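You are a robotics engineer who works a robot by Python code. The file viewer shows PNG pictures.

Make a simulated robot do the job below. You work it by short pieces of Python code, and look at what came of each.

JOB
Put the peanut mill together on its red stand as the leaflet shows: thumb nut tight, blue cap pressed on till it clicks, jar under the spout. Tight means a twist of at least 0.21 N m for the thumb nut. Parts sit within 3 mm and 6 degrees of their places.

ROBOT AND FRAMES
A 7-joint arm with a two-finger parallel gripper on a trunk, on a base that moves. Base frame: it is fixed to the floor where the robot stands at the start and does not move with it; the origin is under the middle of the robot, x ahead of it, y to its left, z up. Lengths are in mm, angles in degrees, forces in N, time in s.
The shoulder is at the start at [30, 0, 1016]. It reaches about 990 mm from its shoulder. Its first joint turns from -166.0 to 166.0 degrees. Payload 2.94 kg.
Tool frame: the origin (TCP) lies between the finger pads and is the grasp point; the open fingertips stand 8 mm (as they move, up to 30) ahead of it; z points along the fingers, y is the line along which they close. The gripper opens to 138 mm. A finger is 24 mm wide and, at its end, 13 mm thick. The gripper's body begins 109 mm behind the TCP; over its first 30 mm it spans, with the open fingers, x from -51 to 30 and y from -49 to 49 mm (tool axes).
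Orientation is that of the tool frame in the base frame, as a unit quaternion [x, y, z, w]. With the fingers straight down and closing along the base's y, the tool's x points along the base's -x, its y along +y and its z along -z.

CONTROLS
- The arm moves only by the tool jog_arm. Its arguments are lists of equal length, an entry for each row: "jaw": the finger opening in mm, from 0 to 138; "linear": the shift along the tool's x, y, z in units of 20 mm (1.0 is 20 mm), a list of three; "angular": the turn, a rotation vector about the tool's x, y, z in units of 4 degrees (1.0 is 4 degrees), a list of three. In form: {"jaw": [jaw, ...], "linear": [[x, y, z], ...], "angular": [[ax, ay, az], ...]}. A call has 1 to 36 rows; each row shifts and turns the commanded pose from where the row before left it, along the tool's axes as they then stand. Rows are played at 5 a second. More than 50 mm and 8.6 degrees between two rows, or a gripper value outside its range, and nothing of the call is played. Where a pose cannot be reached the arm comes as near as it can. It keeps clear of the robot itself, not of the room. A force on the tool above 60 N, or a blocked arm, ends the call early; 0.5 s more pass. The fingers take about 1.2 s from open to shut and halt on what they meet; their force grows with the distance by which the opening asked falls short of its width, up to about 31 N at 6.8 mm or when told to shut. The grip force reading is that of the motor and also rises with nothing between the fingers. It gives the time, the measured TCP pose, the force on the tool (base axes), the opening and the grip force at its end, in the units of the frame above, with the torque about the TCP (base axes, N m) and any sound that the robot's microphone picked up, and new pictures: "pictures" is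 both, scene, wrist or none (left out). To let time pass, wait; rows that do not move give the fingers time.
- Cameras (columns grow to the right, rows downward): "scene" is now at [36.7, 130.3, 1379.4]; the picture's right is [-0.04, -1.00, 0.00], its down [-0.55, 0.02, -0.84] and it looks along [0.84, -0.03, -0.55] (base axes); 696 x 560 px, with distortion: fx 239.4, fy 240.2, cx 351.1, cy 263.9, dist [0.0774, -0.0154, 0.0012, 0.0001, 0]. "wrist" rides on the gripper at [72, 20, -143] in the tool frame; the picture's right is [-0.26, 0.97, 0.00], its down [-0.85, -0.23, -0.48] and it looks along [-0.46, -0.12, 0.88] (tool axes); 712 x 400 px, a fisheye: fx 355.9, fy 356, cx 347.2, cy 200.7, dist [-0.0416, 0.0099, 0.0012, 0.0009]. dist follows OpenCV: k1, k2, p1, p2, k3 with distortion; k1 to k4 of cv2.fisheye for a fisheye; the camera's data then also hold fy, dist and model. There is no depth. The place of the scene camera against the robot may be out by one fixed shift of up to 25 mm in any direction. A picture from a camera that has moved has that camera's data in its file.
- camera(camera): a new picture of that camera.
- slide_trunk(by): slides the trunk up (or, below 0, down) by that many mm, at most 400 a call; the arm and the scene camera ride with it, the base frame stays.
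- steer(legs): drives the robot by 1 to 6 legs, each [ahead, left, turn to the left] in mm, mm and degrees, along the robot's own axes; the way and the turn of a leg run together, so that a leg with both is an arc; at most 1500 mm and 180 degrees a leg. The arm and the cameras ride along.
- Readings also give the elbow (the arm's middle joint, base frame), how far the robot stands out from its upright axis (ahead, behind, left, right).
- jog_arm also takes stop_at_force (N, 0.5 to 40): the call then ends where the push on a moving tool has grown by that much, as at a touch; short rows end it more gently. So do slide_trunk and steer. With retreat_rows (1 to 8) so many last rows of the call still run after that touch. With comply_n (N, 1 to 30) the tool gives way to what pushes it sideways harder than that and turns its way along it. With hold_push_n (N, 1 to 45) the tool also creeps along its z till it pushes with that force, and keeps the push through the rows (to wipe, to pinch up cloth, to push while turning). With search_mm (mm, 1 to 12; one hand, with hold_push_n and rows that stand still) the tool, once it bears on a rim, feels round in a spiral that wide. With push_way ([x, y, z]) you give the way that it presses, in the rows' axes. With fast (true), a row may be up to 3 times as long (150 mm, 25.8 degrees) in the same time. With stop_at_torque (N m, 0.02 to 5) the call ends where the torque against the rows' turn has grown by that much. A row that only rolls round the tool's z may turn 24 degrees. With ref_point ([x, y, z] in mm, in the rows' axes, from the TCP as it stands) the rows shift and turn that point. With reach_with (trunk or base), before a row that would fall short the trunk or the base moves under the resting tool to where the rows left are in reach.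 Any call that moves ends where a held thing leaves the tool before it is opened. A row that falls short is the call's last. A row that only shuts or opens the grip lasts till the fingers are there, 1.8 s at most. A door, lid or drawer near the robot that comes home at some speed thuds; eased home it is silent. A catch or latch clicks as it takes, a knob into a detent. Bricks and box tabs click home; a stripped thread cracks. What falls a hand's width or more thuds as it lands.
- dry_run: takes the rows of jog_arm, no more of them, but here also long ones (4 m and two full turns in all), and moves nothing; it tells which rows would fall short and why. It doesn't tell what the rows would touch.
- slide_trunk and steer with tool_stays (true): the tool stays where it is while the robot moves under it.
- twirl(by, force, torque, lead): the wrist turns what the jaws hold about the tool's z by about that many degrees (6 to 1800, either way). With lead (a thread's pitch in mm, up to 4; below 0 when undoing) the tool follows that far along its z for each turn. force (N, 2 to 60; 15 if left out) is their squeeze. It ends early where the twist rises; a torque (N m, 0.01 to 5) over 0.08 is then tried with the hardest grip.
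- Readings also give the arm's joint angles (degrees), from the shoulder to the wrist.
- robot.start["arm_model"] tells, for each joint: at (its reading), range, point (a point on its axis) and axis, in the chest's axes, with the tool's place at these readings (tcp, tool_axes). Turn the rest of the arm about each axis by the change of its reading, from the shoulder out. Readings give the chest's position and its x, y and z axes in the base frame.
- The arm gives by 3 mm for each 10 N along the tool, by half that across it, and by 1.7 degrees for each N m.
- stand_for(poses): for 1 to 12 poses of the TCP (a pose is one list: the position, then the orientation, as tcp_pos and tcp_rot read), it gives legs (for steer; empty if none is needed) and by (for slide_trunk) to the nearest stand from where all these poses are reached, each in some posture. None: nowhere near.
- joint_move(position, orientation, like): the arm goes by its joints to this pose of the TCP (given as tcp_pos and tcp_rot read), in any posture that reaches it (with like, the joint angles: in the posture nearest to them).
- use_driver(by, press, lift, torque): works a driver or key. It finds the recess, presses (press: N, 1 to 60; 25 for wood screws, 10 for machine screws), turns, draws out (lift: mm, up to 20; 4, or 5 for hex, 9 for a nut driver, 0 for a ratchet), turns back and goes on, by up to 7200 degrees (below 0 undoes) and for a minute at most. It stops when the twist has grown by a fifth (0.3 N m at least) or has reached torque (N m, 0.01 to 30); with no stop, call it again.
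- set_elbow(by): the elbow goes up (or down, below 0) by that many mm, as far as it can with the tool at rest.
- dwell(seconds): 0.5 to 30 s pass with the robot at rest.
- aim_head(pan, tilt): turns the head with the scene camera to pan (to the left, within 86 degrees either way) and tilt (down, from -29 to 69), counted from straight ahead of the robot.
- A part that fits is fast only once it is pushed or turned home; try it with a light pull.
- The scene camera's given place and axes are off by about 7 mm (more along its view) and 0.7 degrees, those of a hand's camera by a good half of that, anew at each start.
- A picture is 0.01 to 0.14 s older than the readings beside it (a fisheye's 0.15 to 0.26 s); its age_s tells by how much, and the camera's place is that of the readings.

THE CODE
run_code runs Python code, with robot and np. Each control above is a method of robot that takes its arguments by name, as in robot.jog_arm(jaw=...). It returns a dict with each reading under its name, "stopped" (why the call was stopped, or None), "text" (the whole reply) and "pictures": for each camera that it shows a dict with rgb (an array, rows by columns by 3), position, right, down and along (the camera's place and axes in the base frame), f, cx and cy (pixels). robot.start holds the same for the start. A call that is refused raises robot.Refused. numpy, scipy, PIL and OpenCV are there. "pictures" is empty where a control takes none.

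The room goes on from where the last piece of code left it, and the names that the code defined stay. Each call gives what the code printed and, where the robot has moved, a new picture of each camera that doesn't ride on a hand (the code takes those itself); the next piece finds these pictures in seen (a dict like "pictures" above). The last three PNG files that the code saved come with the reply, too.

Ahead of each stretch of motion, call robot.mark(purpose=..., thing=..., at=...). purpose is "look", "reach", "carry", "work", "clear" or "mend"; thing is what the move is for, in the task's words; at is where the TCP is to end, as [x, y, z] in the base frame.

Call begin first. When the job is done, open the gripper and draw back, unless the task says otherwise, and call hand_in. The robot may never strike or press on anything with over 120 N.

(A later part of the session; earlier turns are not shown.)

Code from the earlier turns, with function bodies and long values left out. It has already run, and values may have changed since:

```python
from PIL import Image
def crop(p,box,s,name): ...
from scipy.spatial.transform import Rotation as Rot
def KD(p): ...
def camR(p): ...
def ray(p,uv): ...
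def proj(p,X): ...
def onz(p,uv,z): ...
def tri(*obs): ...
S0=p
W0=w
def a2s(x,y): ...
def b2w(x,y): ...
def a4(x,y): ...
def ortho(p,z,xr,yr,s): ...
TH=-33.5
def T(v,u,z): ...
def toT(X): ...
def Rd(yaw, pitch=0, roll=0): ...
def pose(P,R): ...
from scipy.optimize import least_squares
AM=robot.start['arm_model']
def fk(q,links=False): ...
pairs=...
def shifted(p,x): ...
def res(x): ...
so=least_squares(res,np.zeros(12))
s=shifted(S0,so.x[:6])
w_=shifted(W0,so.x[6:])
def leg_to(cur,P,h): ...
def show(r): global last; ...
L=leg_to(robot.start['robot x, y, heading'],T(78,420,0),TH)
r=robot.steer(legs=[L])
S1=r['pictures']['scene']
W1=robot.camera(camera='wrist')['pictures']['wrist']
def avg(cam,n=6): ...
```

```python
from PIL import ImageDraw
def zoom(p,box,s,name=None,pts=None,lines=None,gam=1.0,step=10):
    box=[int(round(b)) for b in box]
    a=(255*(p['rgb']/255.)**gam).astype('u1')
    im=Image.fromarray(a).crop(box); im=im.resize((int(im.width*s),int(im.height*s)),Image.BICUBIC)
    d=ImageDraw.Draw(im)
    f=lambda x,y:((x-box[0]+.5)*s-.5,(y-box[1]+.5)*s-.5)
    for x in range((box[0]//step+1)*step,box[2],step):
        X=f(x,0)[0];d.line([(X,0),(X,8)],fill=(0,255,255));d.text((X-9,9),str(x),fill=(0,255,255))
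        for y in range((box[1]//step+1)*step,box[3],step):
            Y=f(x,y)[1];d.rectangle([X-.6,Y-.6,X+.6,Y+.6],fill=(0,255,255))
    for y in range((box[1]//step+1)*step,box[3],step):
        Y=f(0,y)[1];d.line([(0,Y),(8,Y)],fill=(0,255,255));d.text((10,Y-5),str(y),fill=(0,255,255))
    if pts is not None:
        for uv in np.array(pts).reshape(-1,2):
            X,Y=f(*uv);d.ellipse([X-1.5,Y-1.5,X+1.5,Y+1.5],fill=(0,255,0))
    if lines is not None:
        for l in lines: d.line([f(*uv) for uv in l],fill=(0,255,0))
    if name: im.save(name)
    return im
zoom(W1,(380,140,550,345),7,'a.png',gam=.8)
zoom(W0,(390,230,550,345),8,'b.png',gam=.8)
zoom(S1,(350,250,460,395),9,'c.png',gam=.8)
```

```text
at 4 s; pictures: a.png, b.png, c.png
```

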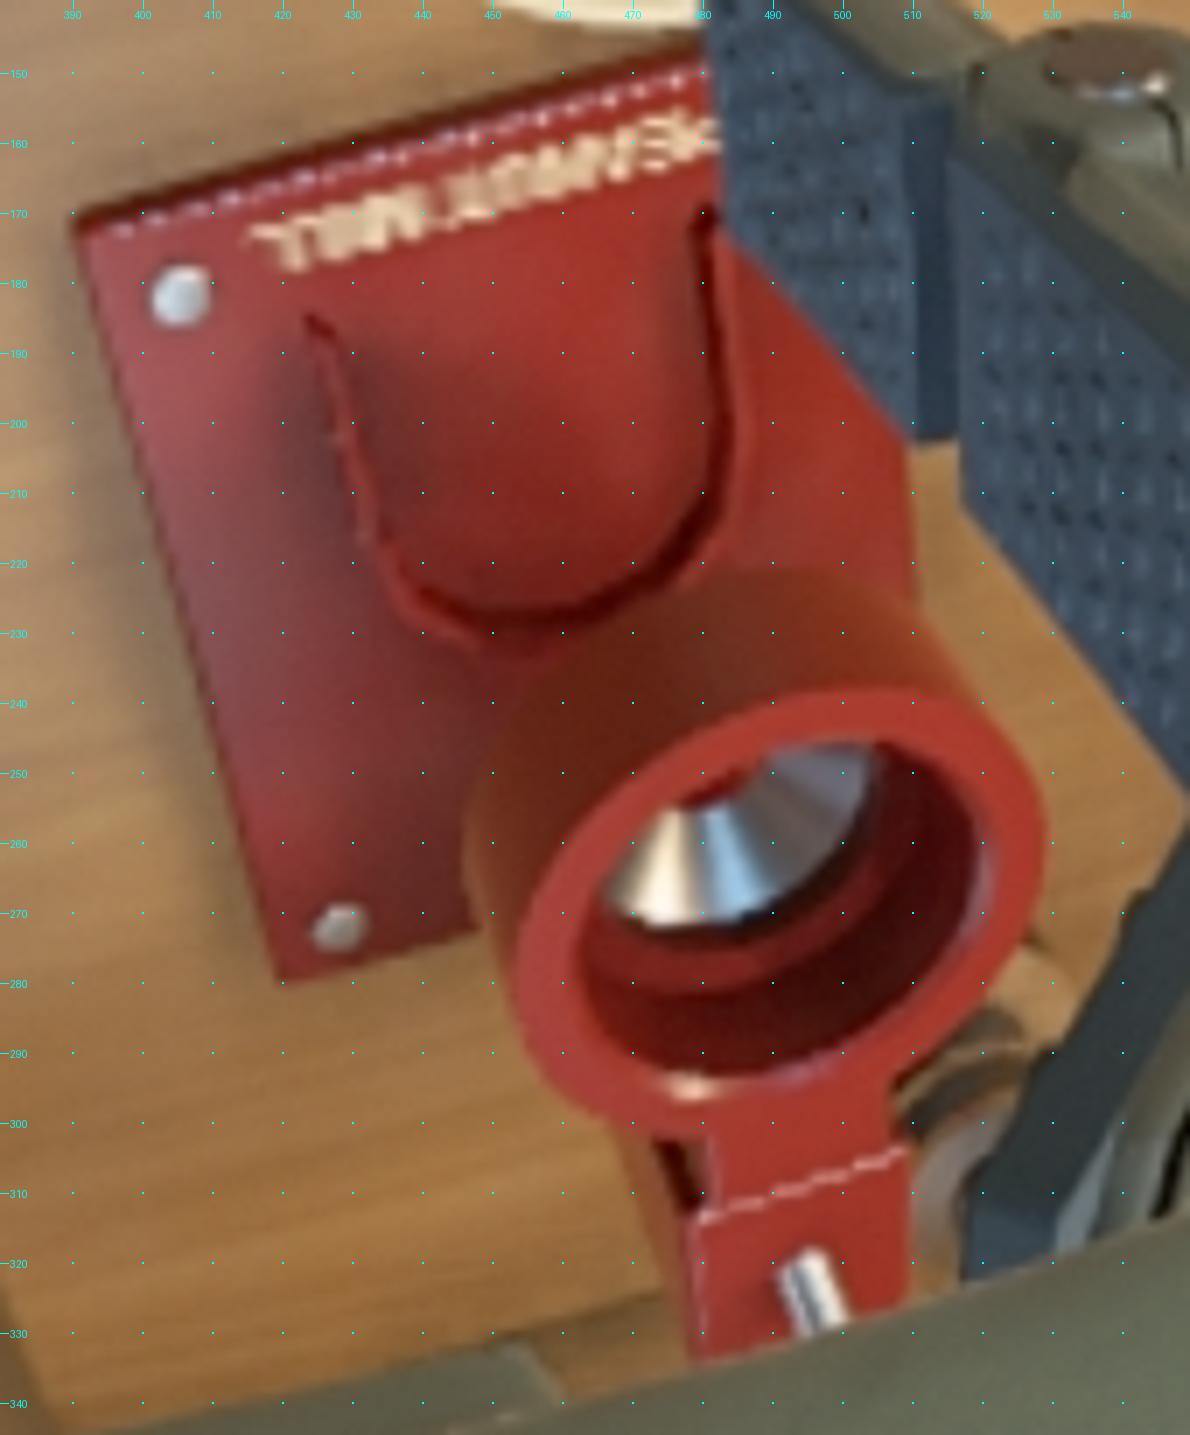

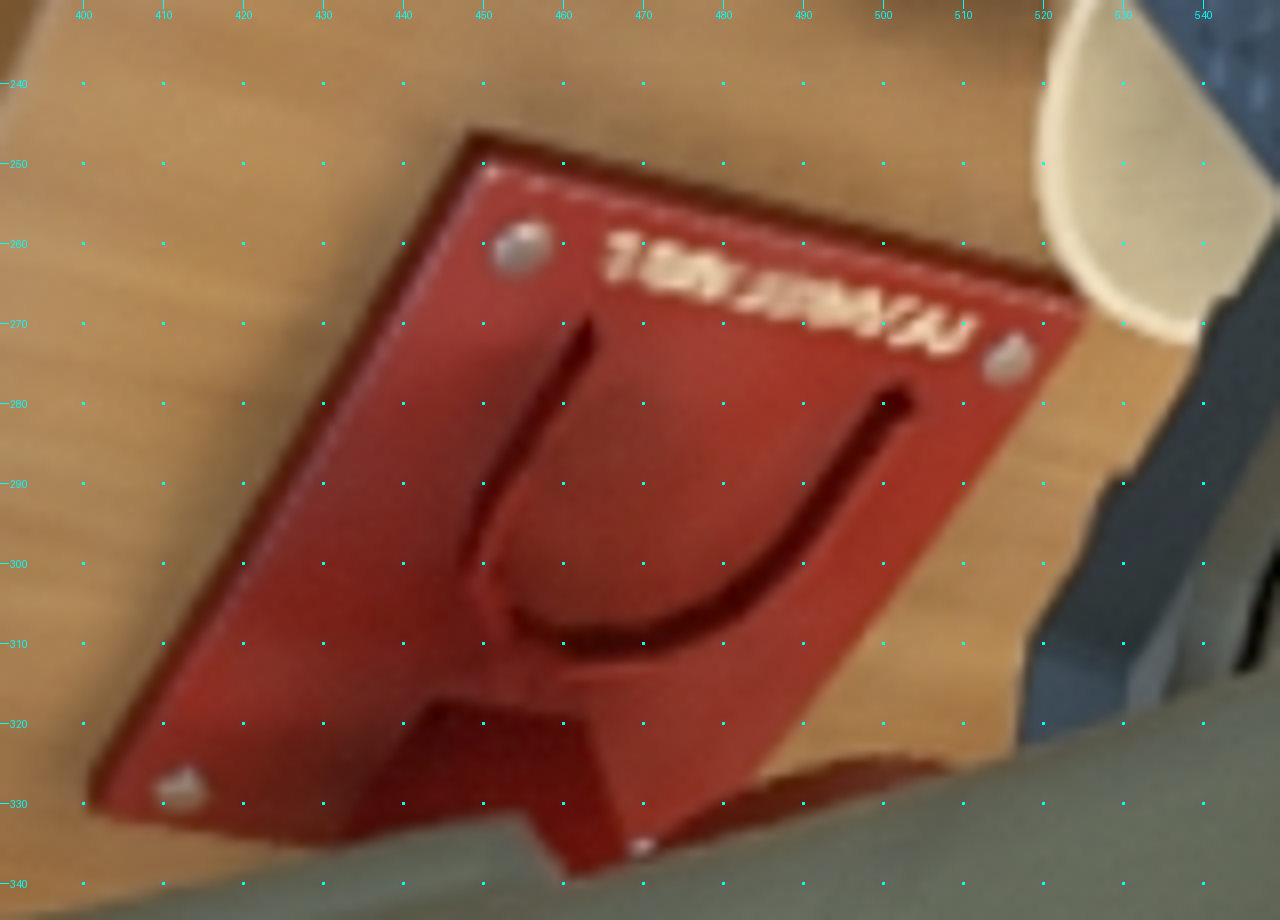

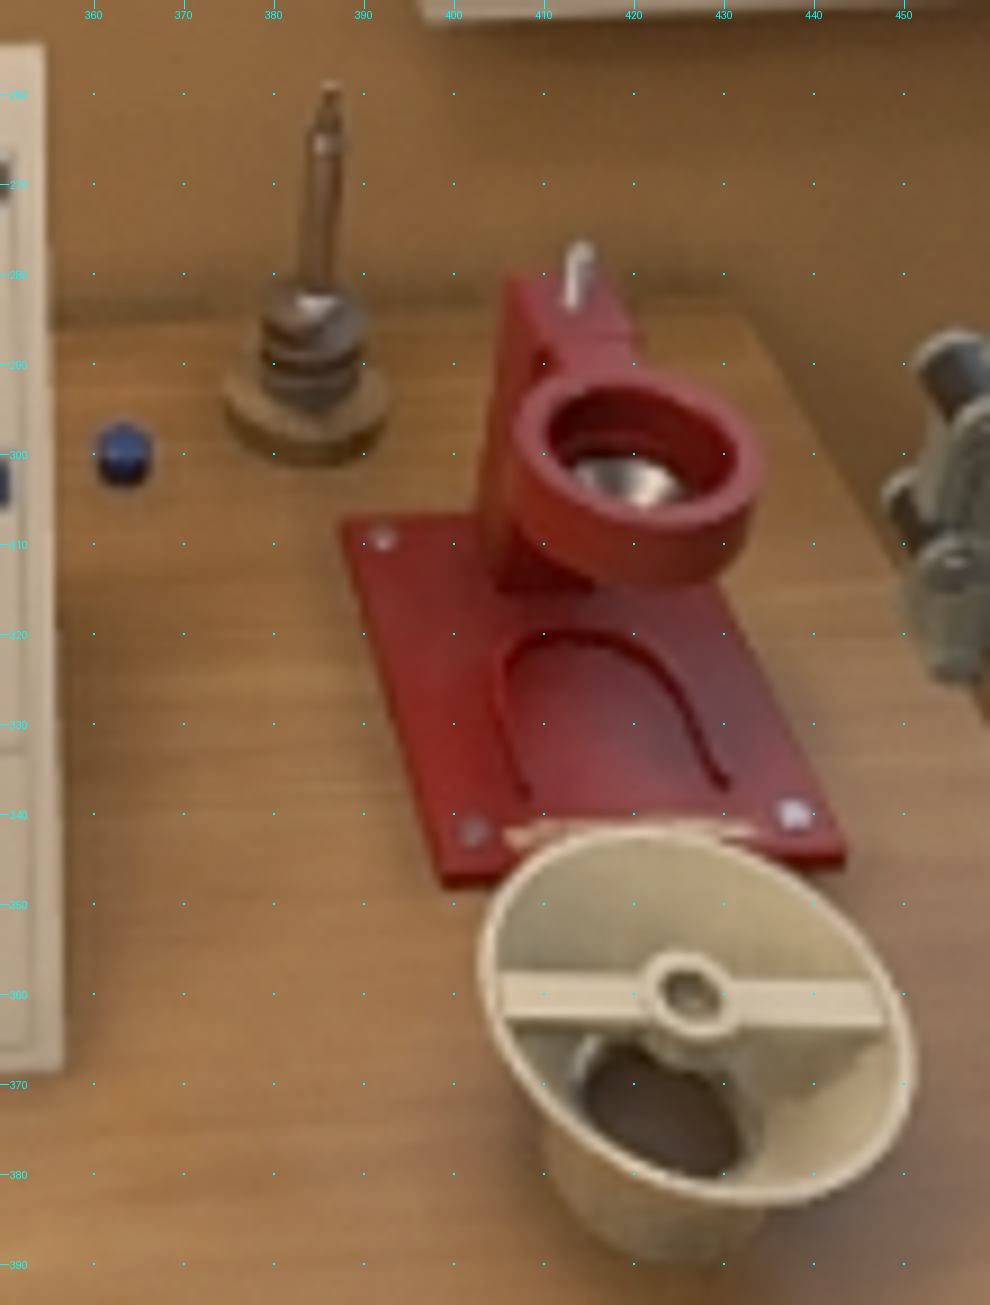

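```python
PICS=dict(S0=S0,W0=W0,S1=S1,W1=W1)
def a12(x,y): return (360+(x+.5)/12-.5,225+(y+.5)/12-.5)
def a10(x,y): return (260+(x+.5)/10-.5,190+(y+.5)/10-.5)
def a3(x,y): return (150+(x+.5)/3-.5,200+(y+.5)/3-.5)
def a8(x,y): return (183+(x+.5)/8-.5,250+(y+.5)/8-.5)
OBS={
 'sFR':dict(W1=(405.4,181.7),W0=(454.7,260.7),S1=(437.8,340),S0=a12(651,1020)),
 'sBR':dict(W1=(428.1,272),W0=(412.1,328.1),S0=a12(789,766)),
 'sFL':dict(W0=(515.6,274.4),S1=(402.3,341.9)),
 'sBL':dict(S1=(392.1,309.3),S0=a12(468,664)),
 'hop':dict(S1=(426.2,359.9),S0=a12(252,978),W1=b2w(951,166)),
 'ring':dict(S1=(421,299.4),S0=a12(581,540),W1=(491,269.5)),
 'stud':dict(S1=(413.2,283),S0=a12(662,412),W1=(494.3,320.5)),
 'studtop':dict(S1=(414.3,277.5),S0=a12(668,358)),
 'cap':dict(S1=(363.4,298.8),S0=a12(293,495)),
 'shafttop':dict(S1=(386.5,259.3),S0=a12(582,150)),
 'burrtop':dict(S1=(384.5,283.3),S0=a12(545,408)),
 'lTL':dict(S1=a8(38,66),S0=a10(213,68)),
 'lTR':dict(S1=a8(1376,40),S0=a10(1053,275)),
 'lBR':dict(S1=a8(1392,948),S0=a10(832,1088),W1=b2w(1170,150)),
 'lBL':dict(S1=a8(76,1008),S0=a10(52,745)),
 'nut':dict(S1=a3(173,603),S0=a2s(189,476),W0=b2w(1388,522)),
 'crank':dict(S1=a3(427,586),S0=a2s(367,558),W0=b2w(1319,483),W1=b2w(1331,40)),
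 'tFR':dict(S1=a3(1085,655),S0=a4(783,775),W0=b2w(915,167),W1=b2w(532,53)),
 'tFL':dict(S1=a3(20,752),S0=a4(46,410)),
 'legFR':dict(S0=a4(685,1204),W0=b2w(764,100)),
}
CAL={'S':np.zeros(6),'W':np.zeros(6)}
def fix(p,x=None):
    if x is None:x=CAL['W' if p['model']=='fisheye' else 'S']
    R=camR(p);q=dict(p);q['position']=np.array(p['position'])+R@x[:3]
    R2=R@Rot.from_rotvec(np.radians(x[3:6])).as_matrix()
    q['right'],q['down'],q['along']=R2.T;return q
def BA(verbose=True):
    names=[n for n in OBS if len(OBS[n])>1];pn=list(PICS)
    X0=np.array([tri(*[(fix(PICS[k]),uv) for k,uv in OBS[n].items()])[0] for n in names])
    def f(x):
        d=x[12:12+6*len(pn)].reshape(-1,6);X=x[12+6*len(pn):].reshape(-1,3)
        o=[]
        for i,k in enumerate(pn):
            c=fix(PICS[k],(x[:6] if k[0]=='S' else x[6:12])+d[i])
            idx=[j for j,n in enumerate(names) if k in OBS[n]]
            if idx:o+=list(((proj(c,X[idx])-np.array([OBS[names[j]][k] for j in idx]))/.5).ravel())
        return np.r_[o,x[:3]/15,x[3:6]/.5,x[6:9]/2.5,x[9:12]/.3,(d/[.4,.4,.4,.07,.07,.07]).ravel()]
    so=least_squares(f,np.r_[CAL['S'],CAL['W'],np.zeros(6*len(pn)),X0.ravel()],loss='soft_l1',f_scale=2)
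    CAL['S']=so.x[:6];CAL['W']=so.x[6:12];X=so.x[12+6*len(pn):].reshape(-1,3)
    sd=np.sqrt(np.diag(np.linalg.inv(so.jac.T@so.jac)))
    print(CAL,so.cost,sd[:12])
    P={n:X[i] for i,n in enumerate(names)}
    if verbose:
        for n in names: print(n,toT(P[n]),{k:round(float(np.linalg.norm(proj(fix(PICS[k]),P[n])-uv)),1) for k,uv in OBS[n].items()})
    return P
PT=BA()
zt=PT['tFR'][2]
print('disc',toT(onz(fix(S0),a12(168,432),zt+3)),'lug',[toT(onz(fix(W1),b2w(1299,477),zt+h)) for h in (30,45)])
print('foot',toT(onz(fix(S0),a12(108,580),zt+3)),'table back',toT(onz(fix(S1),(432,284),zt)))
```

```text
{'S': array([10.58, 17.69,  5.47,  0.06, -0.78, -0.1 ]), 'W': array([ 0.83, -0.03, -0.53, -0.57, -0.03,  0.22])} 21.116843315333615 [5.31 3.96 5.79 0.24 0.32 0.28 1.85 2.39 2.45 0.25 0.22 0.27]
sFR [571.69 256.94 791.35] {'W1': 0.4, 'W0': 0.4, 'S1': 1.0, 'S0': 0.6}
sBR [705.7  258.78 790.14] {'W1': 0.3, 'W0': 0.3, 'S0': 0.5}
sFL [571.27 361.34 789.68] {'W0': 0.2, 'S1': 0.5}
sBL [701.6  363.89 790.33] {'S1': 0.5, 'S0': 0.5}
hop [470.32 333.9  847.57] {'S1': 0.9, 'S0': 0.8, 'W1': 0.3}
ring [617.39 309.44 906.71] {'S1': 0.6, 'S0': 0.9, 'W1': 0.2}
stud [689.75 311.06 907.95] {'S1': 0.6, 'S0': 0.7, 'W1': 0.4}
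studtop [687.7  311.69 930.23] {'S1': 0.5, 'S0': 0.6}
cap [758.9  454.72 791.97] {'S1': 0.5, 'S0': 0.6}
shafttop [788.69 377.21 935.39] {'S1': 0.5, 'S0': 0.6}
burrtop [786.24 377.3  837.41] {'S1': 0.6, 'S0': 0.8}
lTL [ 664.55  912.72 1040.13] {'S1': 0.8, 'S0': 0.7}
lTR [ 649.85  494.73 1041.61] {'S1': 0.5, 'S0': 0.7}
lBR [503.04 499.14 780.26] {'S1': 0.6, 'S0': 1.0, 'W1': 0.1}
lBL [516.15 918.16 780.48] {'S1': 0.7, 'S0': 0.4}
nut [443.41 846.72 790.66] {'S1': 0.7, 'S0': 0.5, 'W0': 0.6}
crank [443.53 658.95 784.4 ] {'S1': 0.5, 'S0': 0.9, 'W0': 1.6, 'W1': 1.3}
tFR [373.78 168.91 775.6 ] {'S1': 1.0, 'S0': 1.0, 'W0': 0.3, 'W1': 0.2}
tFL [360.87 905.95 783.87] {'S1': 1.2, 'S0': 1.5}
legFR [403.34 177.25 -33.97] {'S0': 1.1, 'W0': 0.4}
disc [793.45 519.26 778.6 ] lug [array([774.65, 633.25, 805.6 ]), array([757.16, 615.27, 820.6 ])]
foot [696.41 492.64 778.6 ] table back [847.81 176.94 775.6 ]
at 4 s; pictures: none, as the robot has not moved
```

```python
def circ(c,r,n=(0,0,1),k=60):
    n=np.array(n,float);n/=np.linalg.norm(n);a=np.cross(n,[1,.01,0]);a/=np.linalg.norm(a);b=np.cross(n,a);t=np.linspace(0,2*np.pi,k+1)
    return np.array(c)+r*(np.outer(np.cos(t),a)+np.outer(np.sin(t),b))
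def chest(r): return np.array(r['chest position']),np.array(r['chest axes']).T
c,C=chest(last);P,Rt,pts=fk(last['joint angles'],True);pw=pts@C.T+c
print(C@P+c,last['tcp_pos'])
ax=pw[5]-pw[4];ax/=np.linalg.norm(ax);s=fix(S1)
L=[proj(s,circ(pw[5]-ax*d,40,ax)) for d in (0,60,120,180)]
Rt=Rot.from_quat(last['tcp_rot']);Pt=np.array(last['tcp_pos'])
L+=[proj(s,circ(Pt+[0,0,h],40)) for h in (190,)]
L+=[proj(s,Pt+Rt.apply([[-51,-49,-109],[30,-49,-109],[30,49,-109],[-51,49,-109],[-51,-49,-109]]))]
L+=[proj(s,Pt+Rt.apply([[-12,y,8],[12,y,8],[12,y*82/69,8],[-12,y*82/69,8],[-12,y,8]])) for y in(69,-69)]
zoom(S1,(430,60,696,340),5,'a.png',lines=L,pts=proj(s,Pt+Rt.apply([72,20,-143])),gam=.8,step=20)
w=fix(W1)
L=[proj(w,Pt+Rt.apply([[-12,y,8],[12,y,8],[12,y,-22],[-12,y,-22],[-12,y,8]])) for y in(69,-69)]
zoom(W1,(90,180,250,390),5,'b.png',lines=L,gam=.7);zoom(W1,(465,110,630,330),5,'c.png',lines=L,gam=.7)
```

```text
[515.31 -73.17 986.48] [516.0, -72.8, 985.4]
at 4 s; pictures: a.png, b.png, c.png
```

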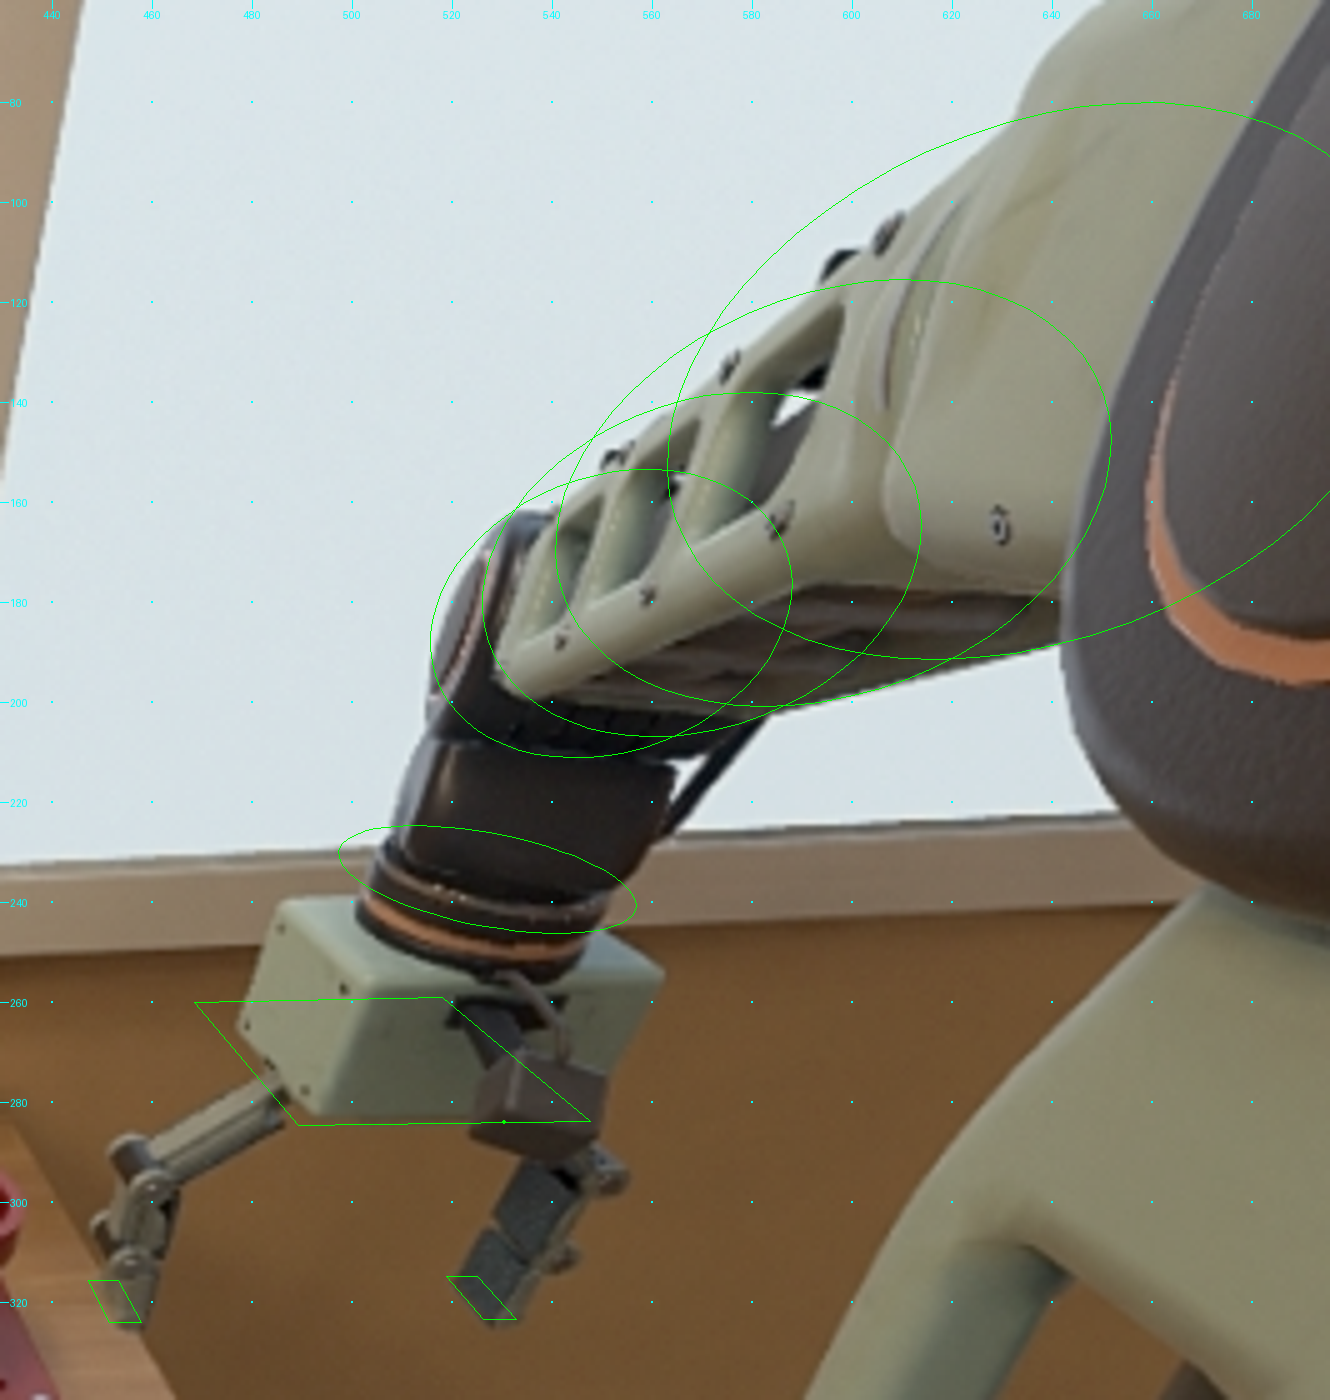

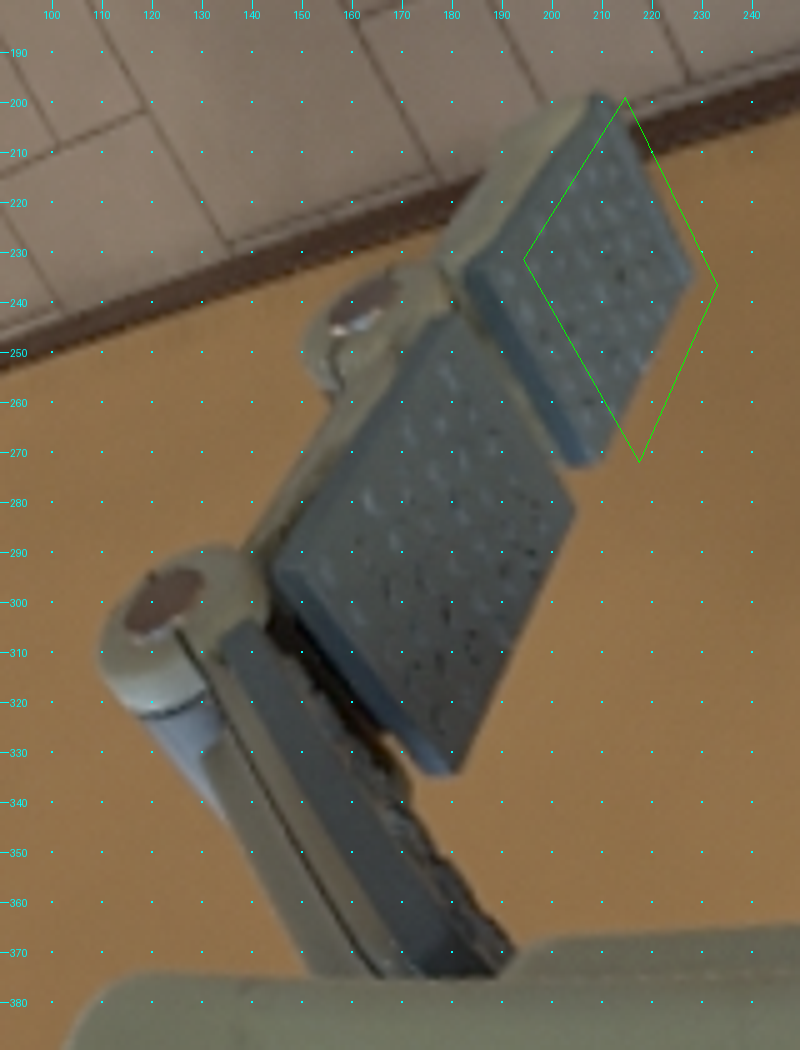

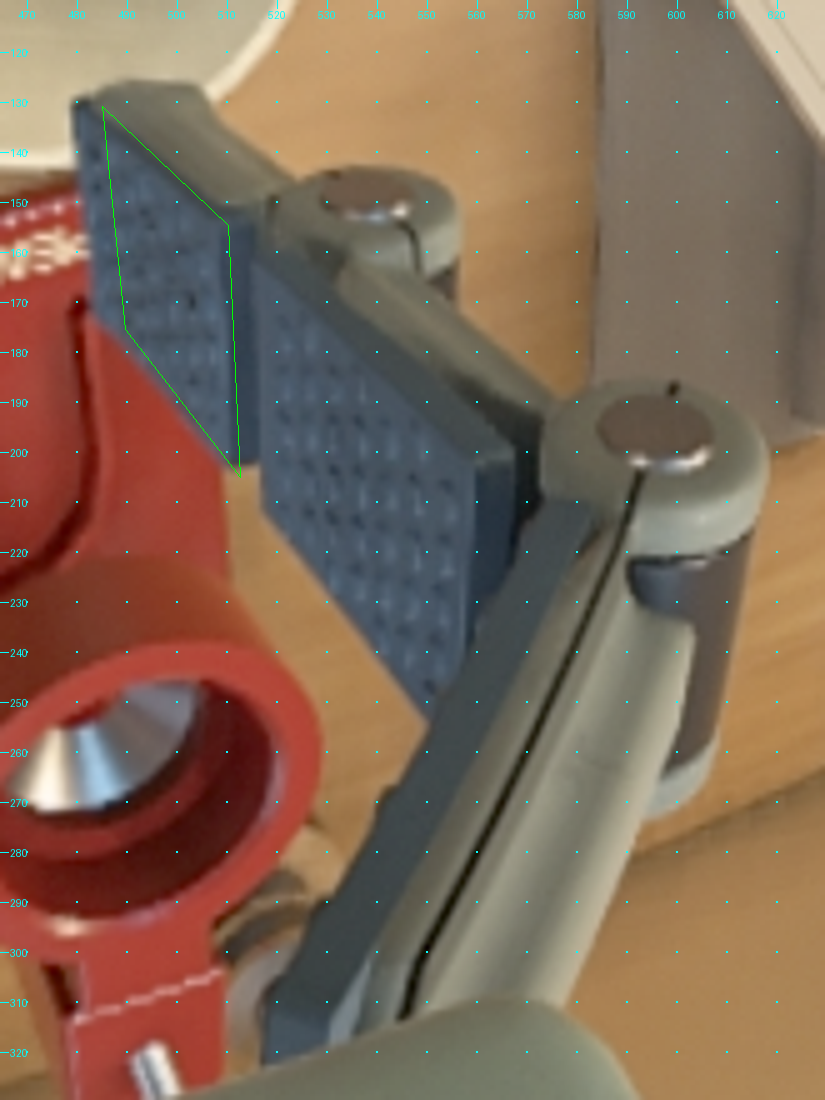

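```python
for r_,w_ in((robot.start,W0),(last,W1)):
    R=Rot.from_quat(r_['tcp_rot']);print(R.inv().apply(w_['position']-r_['tcp_pos']),np.round(R.inv().apply(camR(w_).T),4).tolist())
for i in range(3):
    r=robot.camera(camera='wrist');w_=r['pictures']['wrist'];print(w_['position'],w_['right'].tolist(),w_['along'].tolist(),r['taken'],np.abs(w_['rgb'].astype(int)-W1['rgb']).mean())
print(r['text'])
r=robot.dry_run(jaw=[138],linear=[[-5,5,0]],angular=[[0,0,0]]);print(r)
```

```text
[  74.51   19.61 -142.89] [[-0.2616, 0.9652, -0.0019], [-0.8502, -0.2314, -0.4729], [-0.4569, -0.1221, 0.8811]]
[  74.01   17.71 -143.7 ] [[-0.2613, 0.9653, 0.0007], [-0.8497, -0.2297, -0.4746], [-0.4579, -0.1246, 0.8802]]
[ 465.7  -15.7 1129.1] [0.7696, 0.6386, -0.0007] [0.3026, -0.3656, -0.8803]  4.9174215823970036
[ 465.7  -15.7 1129.1] [0.7696, 0.6386, -0.0007] [0.3026, -0.3656, -0.8803]  0.7969686329588015
[ 465.7  -15.7 1129.1] [0.7696, 0.6386, -0.0007] [0.3026, -0.3656, -0.8803]  2.967978698501873
taken
{'stopped': None, 'text': 'every row is in reach', 'every row is in reach': '', 'pictures': {}}
at 4 s; pictures: scene
```

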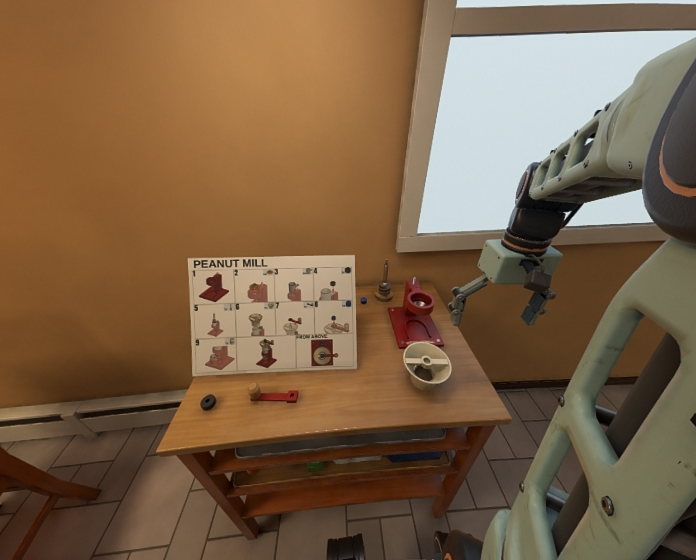

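```python
s0,s1=fix(S0),fix(S1)
X,e=tri((s1,(396.5,251.5)),(s0,a12(752,126)));print('casing corner',toT(X),e)
X,e=tri((s1,a3(802,101)),(s0,a2s(1090,215)));print('glass corner',toT(X),e)
print('skirting',toT(onz(s1,(520,391),0)),toT(onz(s1,(620,386),0)),toT(onz(fix(W1),b2w(500,388),0)),toT(onz(fix(W0),b2w(300,245),0)))
zoom(S1,(380,190,480,320),8,'a.png',gam=.8);zoom(S0,(400,180,500,300),8,'b.png',gam=.8)
zoom(W0,(250,100,420,380),5,'c.png',gam=.8)
```

```text
casing corner [837.24 334.64 934.82] [0.3, 0.3]
glass corner [ 840.88  270.82 1000.2 ] [0.9, 0.9]
skirting [ 846.92 -443.85    0.  ] [  861.29 -1003.74     0.  ] [ 860.01 -272.2     0.  ] [ 858.64 -553.44    0.  ]
at 4 s; pictures: a.png, b.png, c.png
```

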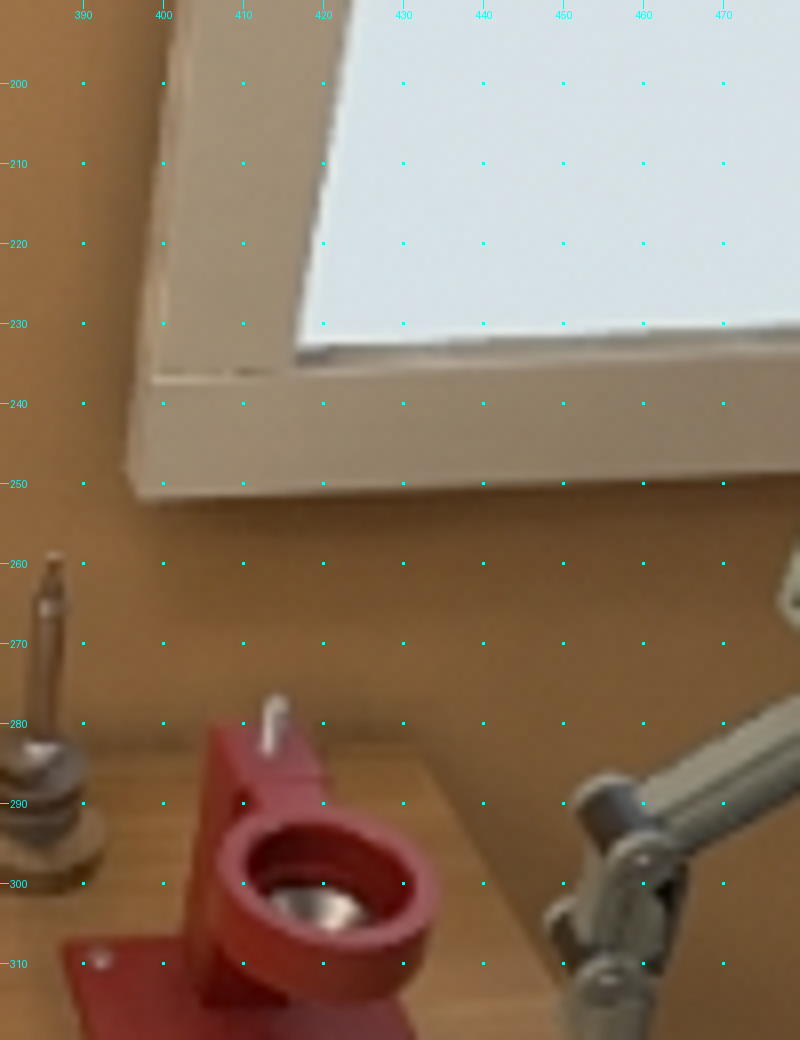

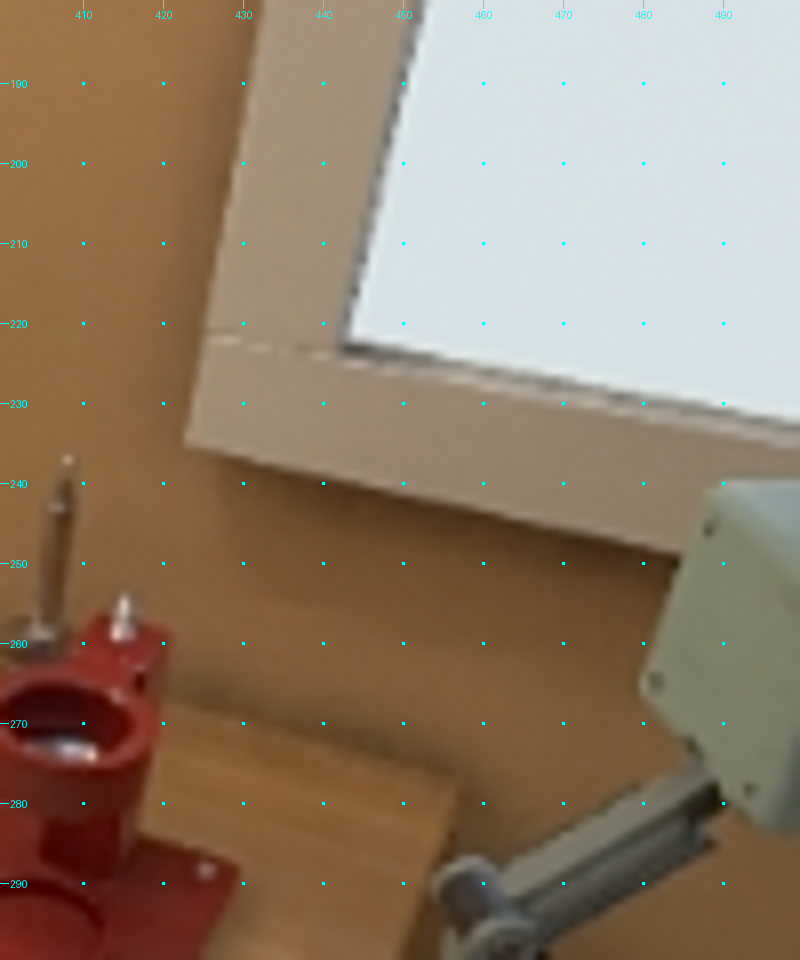

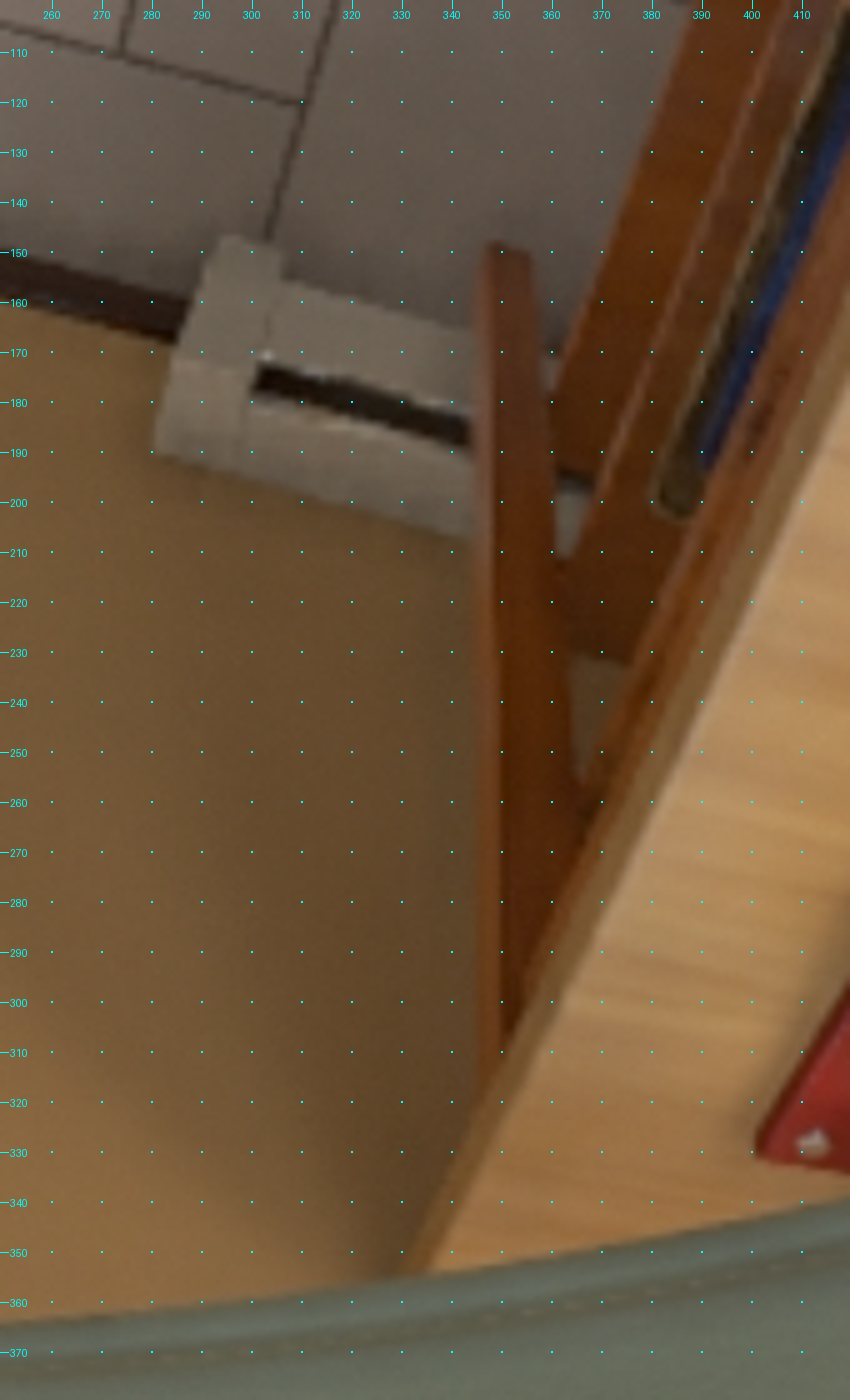

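```python
from scipy.spatial.transform import Slerp
from scipy.ndimage import gaussian_filter1d
def RT(yaw=0,pitch=0,roll=0): return Rd(TH+yaw,pitch,roll)
def cur(): return np.array(last['tcp_pos'],float),Rot.from_quat(last['tcp_rot'])
JAW=138.
def plan(wps,vmax=36,wmax=7,acc=10,blend=12,start=None):
    # wps: (P, R or None, jaw or None); gives poses for the rows on a rounded path
    P0,R0=start or cur();Ps=[P0];Rs=[R0];Js=[JAW]
    for w in wps:
        w=list(w)+[None]*(3-len(w))
        Ps.append(np.array(w[0],float));Rs.append(Rs[-1] if w[1] is None else w[1]);Js.append(Js[-1] if w[2] is None else w[2])
    seg=[max(np.linalg.norm(Ps[i+1]-Ps[i]),np.degrees((Rs[i].inv()*Rs[i+1]).magnitude())*vmax/wmax,1e-3) for i in range(len(Ps)-1)]
    s=np.r_[0,np.cumsum(seg)];Lt=s[-1];sl=Slerp(s,Rot.concatenate(Rs));Ps=np.array(Ps)
    n=1
    while True:
        k=np.arange(n);v=np.minimum(vmax,np.minimum((k+.7)*acc,(n-k-.5)*acc*.8))
        if v.sum()>=Lt:break
        n+=1
    ss=np.minimum(np.cumsum(v)*Lt/v.sum(),Lt);out=[]
    for t in ss:
        h=min(blend*2,t,Lt-t);tt=np.linspace(t-h,t+h,21);wt=np.hanning(23)[1:-1];wt/=wt.sum()
        out.append((np.array([np.interp(tt,s,Ps[:,j])@wt for j in range(3)]),sl(t),float(np.interp(t,s,Js))))
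    return (P0,R0),out
def rows(st,out):
    P,R=st;lin=[];ang=[];jw=[]
    for P2,R2,j in out:
        lin.append((R.inv().apply(P2-P)/20).tolist());ang.append((np.degrees((R.inv()*R2).as_rotvec())/4).tolist());jw.append(j);P,R=P2,R2
    return dict(jaw=jw,linear=lin,angular=ang)
LOG=[]
def play(rw,**kw):
    global JAW
    r=robot.jog_arm(**rw,**kw);JAW=rw['jaw'][-1];LOG.append(r);show(r);return r
def go(wps,vmax=36,wmax=7,acc=10,blend=12,dry=True,**kw):
    rw=rows(*plan(wps,vmax,wmax,acc,blend))
    if dry:
        t=robot.dry_run(**rw)['text']
        if 'every row is in reach' not in t: print('DRY:',t);raise RuntimeError('short')
    return play(rw,**kw)
def mark(pu,th,P): robot.mark(purpose=pu,thing=th,at=[round(float(x),1) for x in P])
RD={'W0':robot.start,'W1':last}
def snap(n,cam='wrist'):
    p=avg(cam,4);ALL[n]=p;RD[n]=last;return p
ALL=dict(PICS)
def full(p,name,s=2,gam=.8): zoom(p,(0,0,p['rgb'].shape[1],p['rgb'].shape[0]),s,name,gam=gam,step=50)
mark('reach','brass disc',T(793,519,815))
r=robot.slide_trunk(by=150);show(r)
W2=snap('W2');S2=snap('S2','scene')
r=go([(T(645,335,1050),RT(0,2),40)])
W3=snap('W3');S3=snap('S3','scene')
full(W2,'a.png');full(W3,'b.png');print(r['elbow'],r['chest position'])
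```

```text
stop: None | vuz [ 469.61  225.2  1134.7 ] ypr [-1.67 -0.    0.  ] F [ 0.25  0.53 -0.4 ] M [-0.   -0.01 -0.03] w 138.0 0.0 q [21.1, 6.1, -5.6, 108.2, 0.6, 65.8, -27.0]
stop: None | vuz [ 644.48  334.23 1052.3 ] ypr [ 0.15  1.81 -0.06] F [ 0.11 -0.17 -0.2 ] M [-0.01  0.01 -0.02] w 41.6 0.0 q [7.4, 29.6, 0.6, 89.1, -0.2, 59.4, -8.6]
   joints allow a turn about the tool's z of [220.0, -200.0]
[475.0, 143.3, 1463.3] [297.6, 301.6, 1165.5]
at 9 s; pictures: scene, a.png, b.png
```

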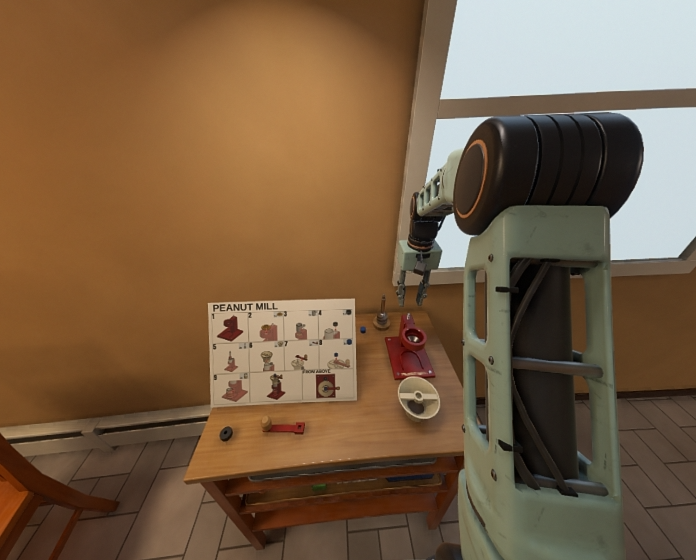

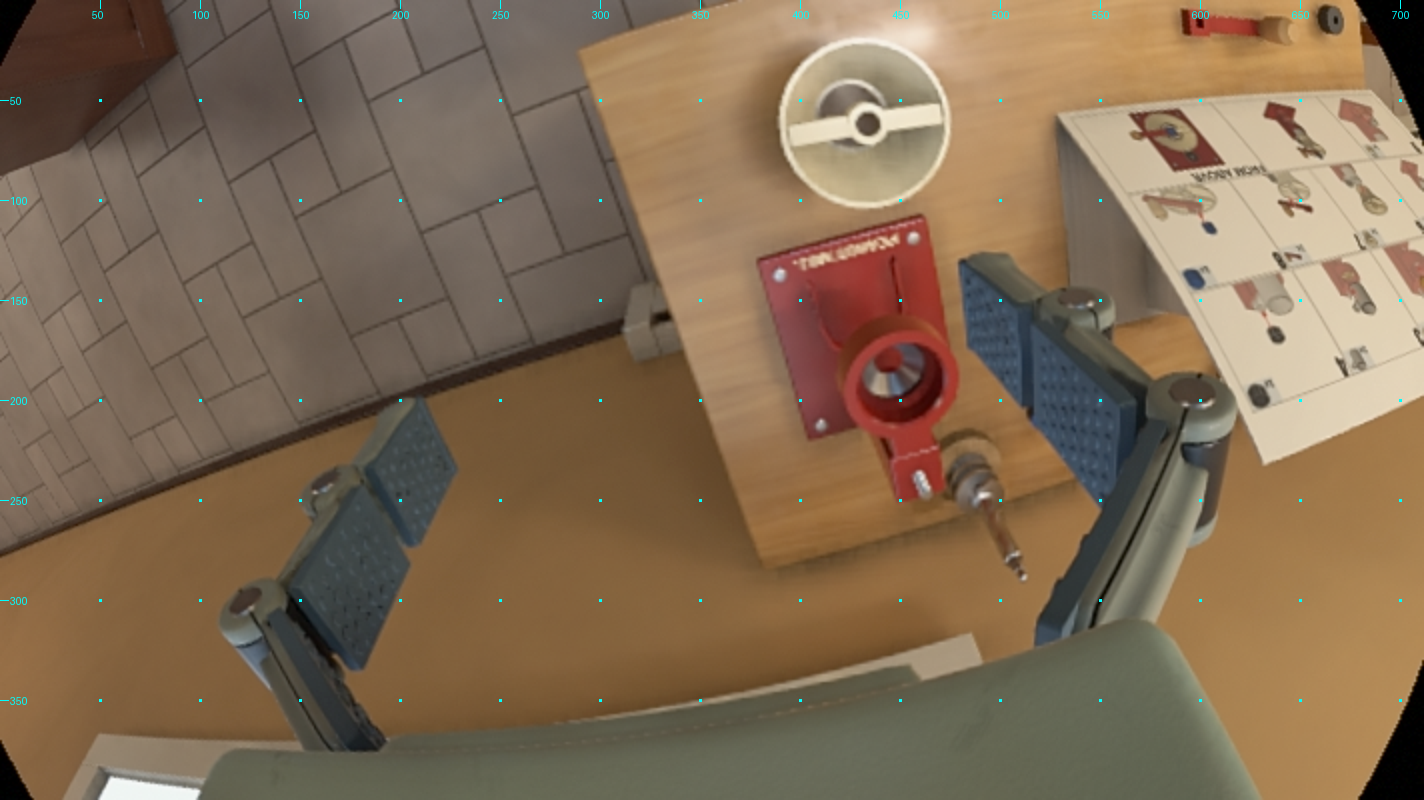

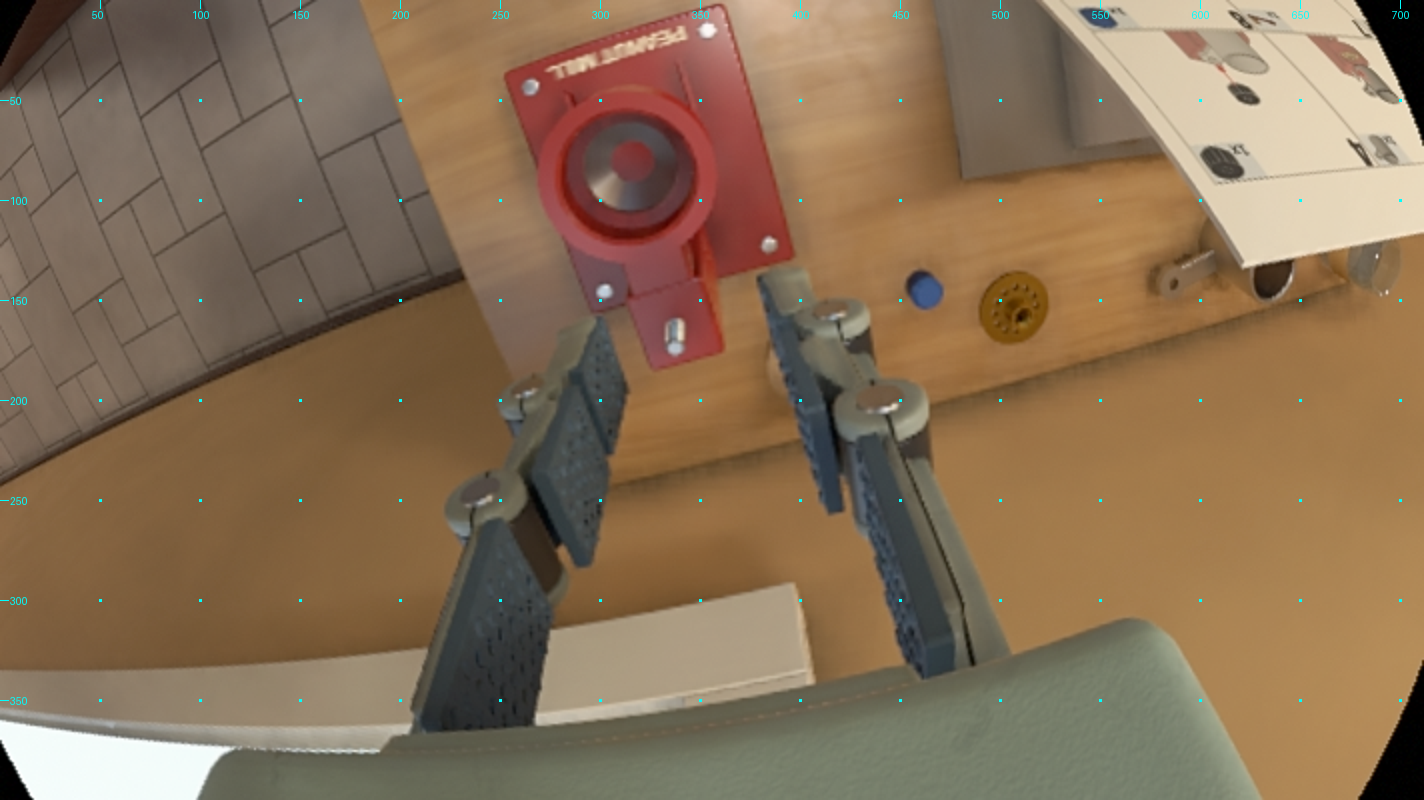

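```python
zoom(W3,(240,0,420,210),7,'a.png',gam=.8)
zoom(W3,(440,70,712,190),6,'b.png',gam=.8)
zoom(W2,(370,95,530,345),6,'c.png',gam=.8)
```

```text
at 9 s; pictures: a.png, b.png, c.png
```

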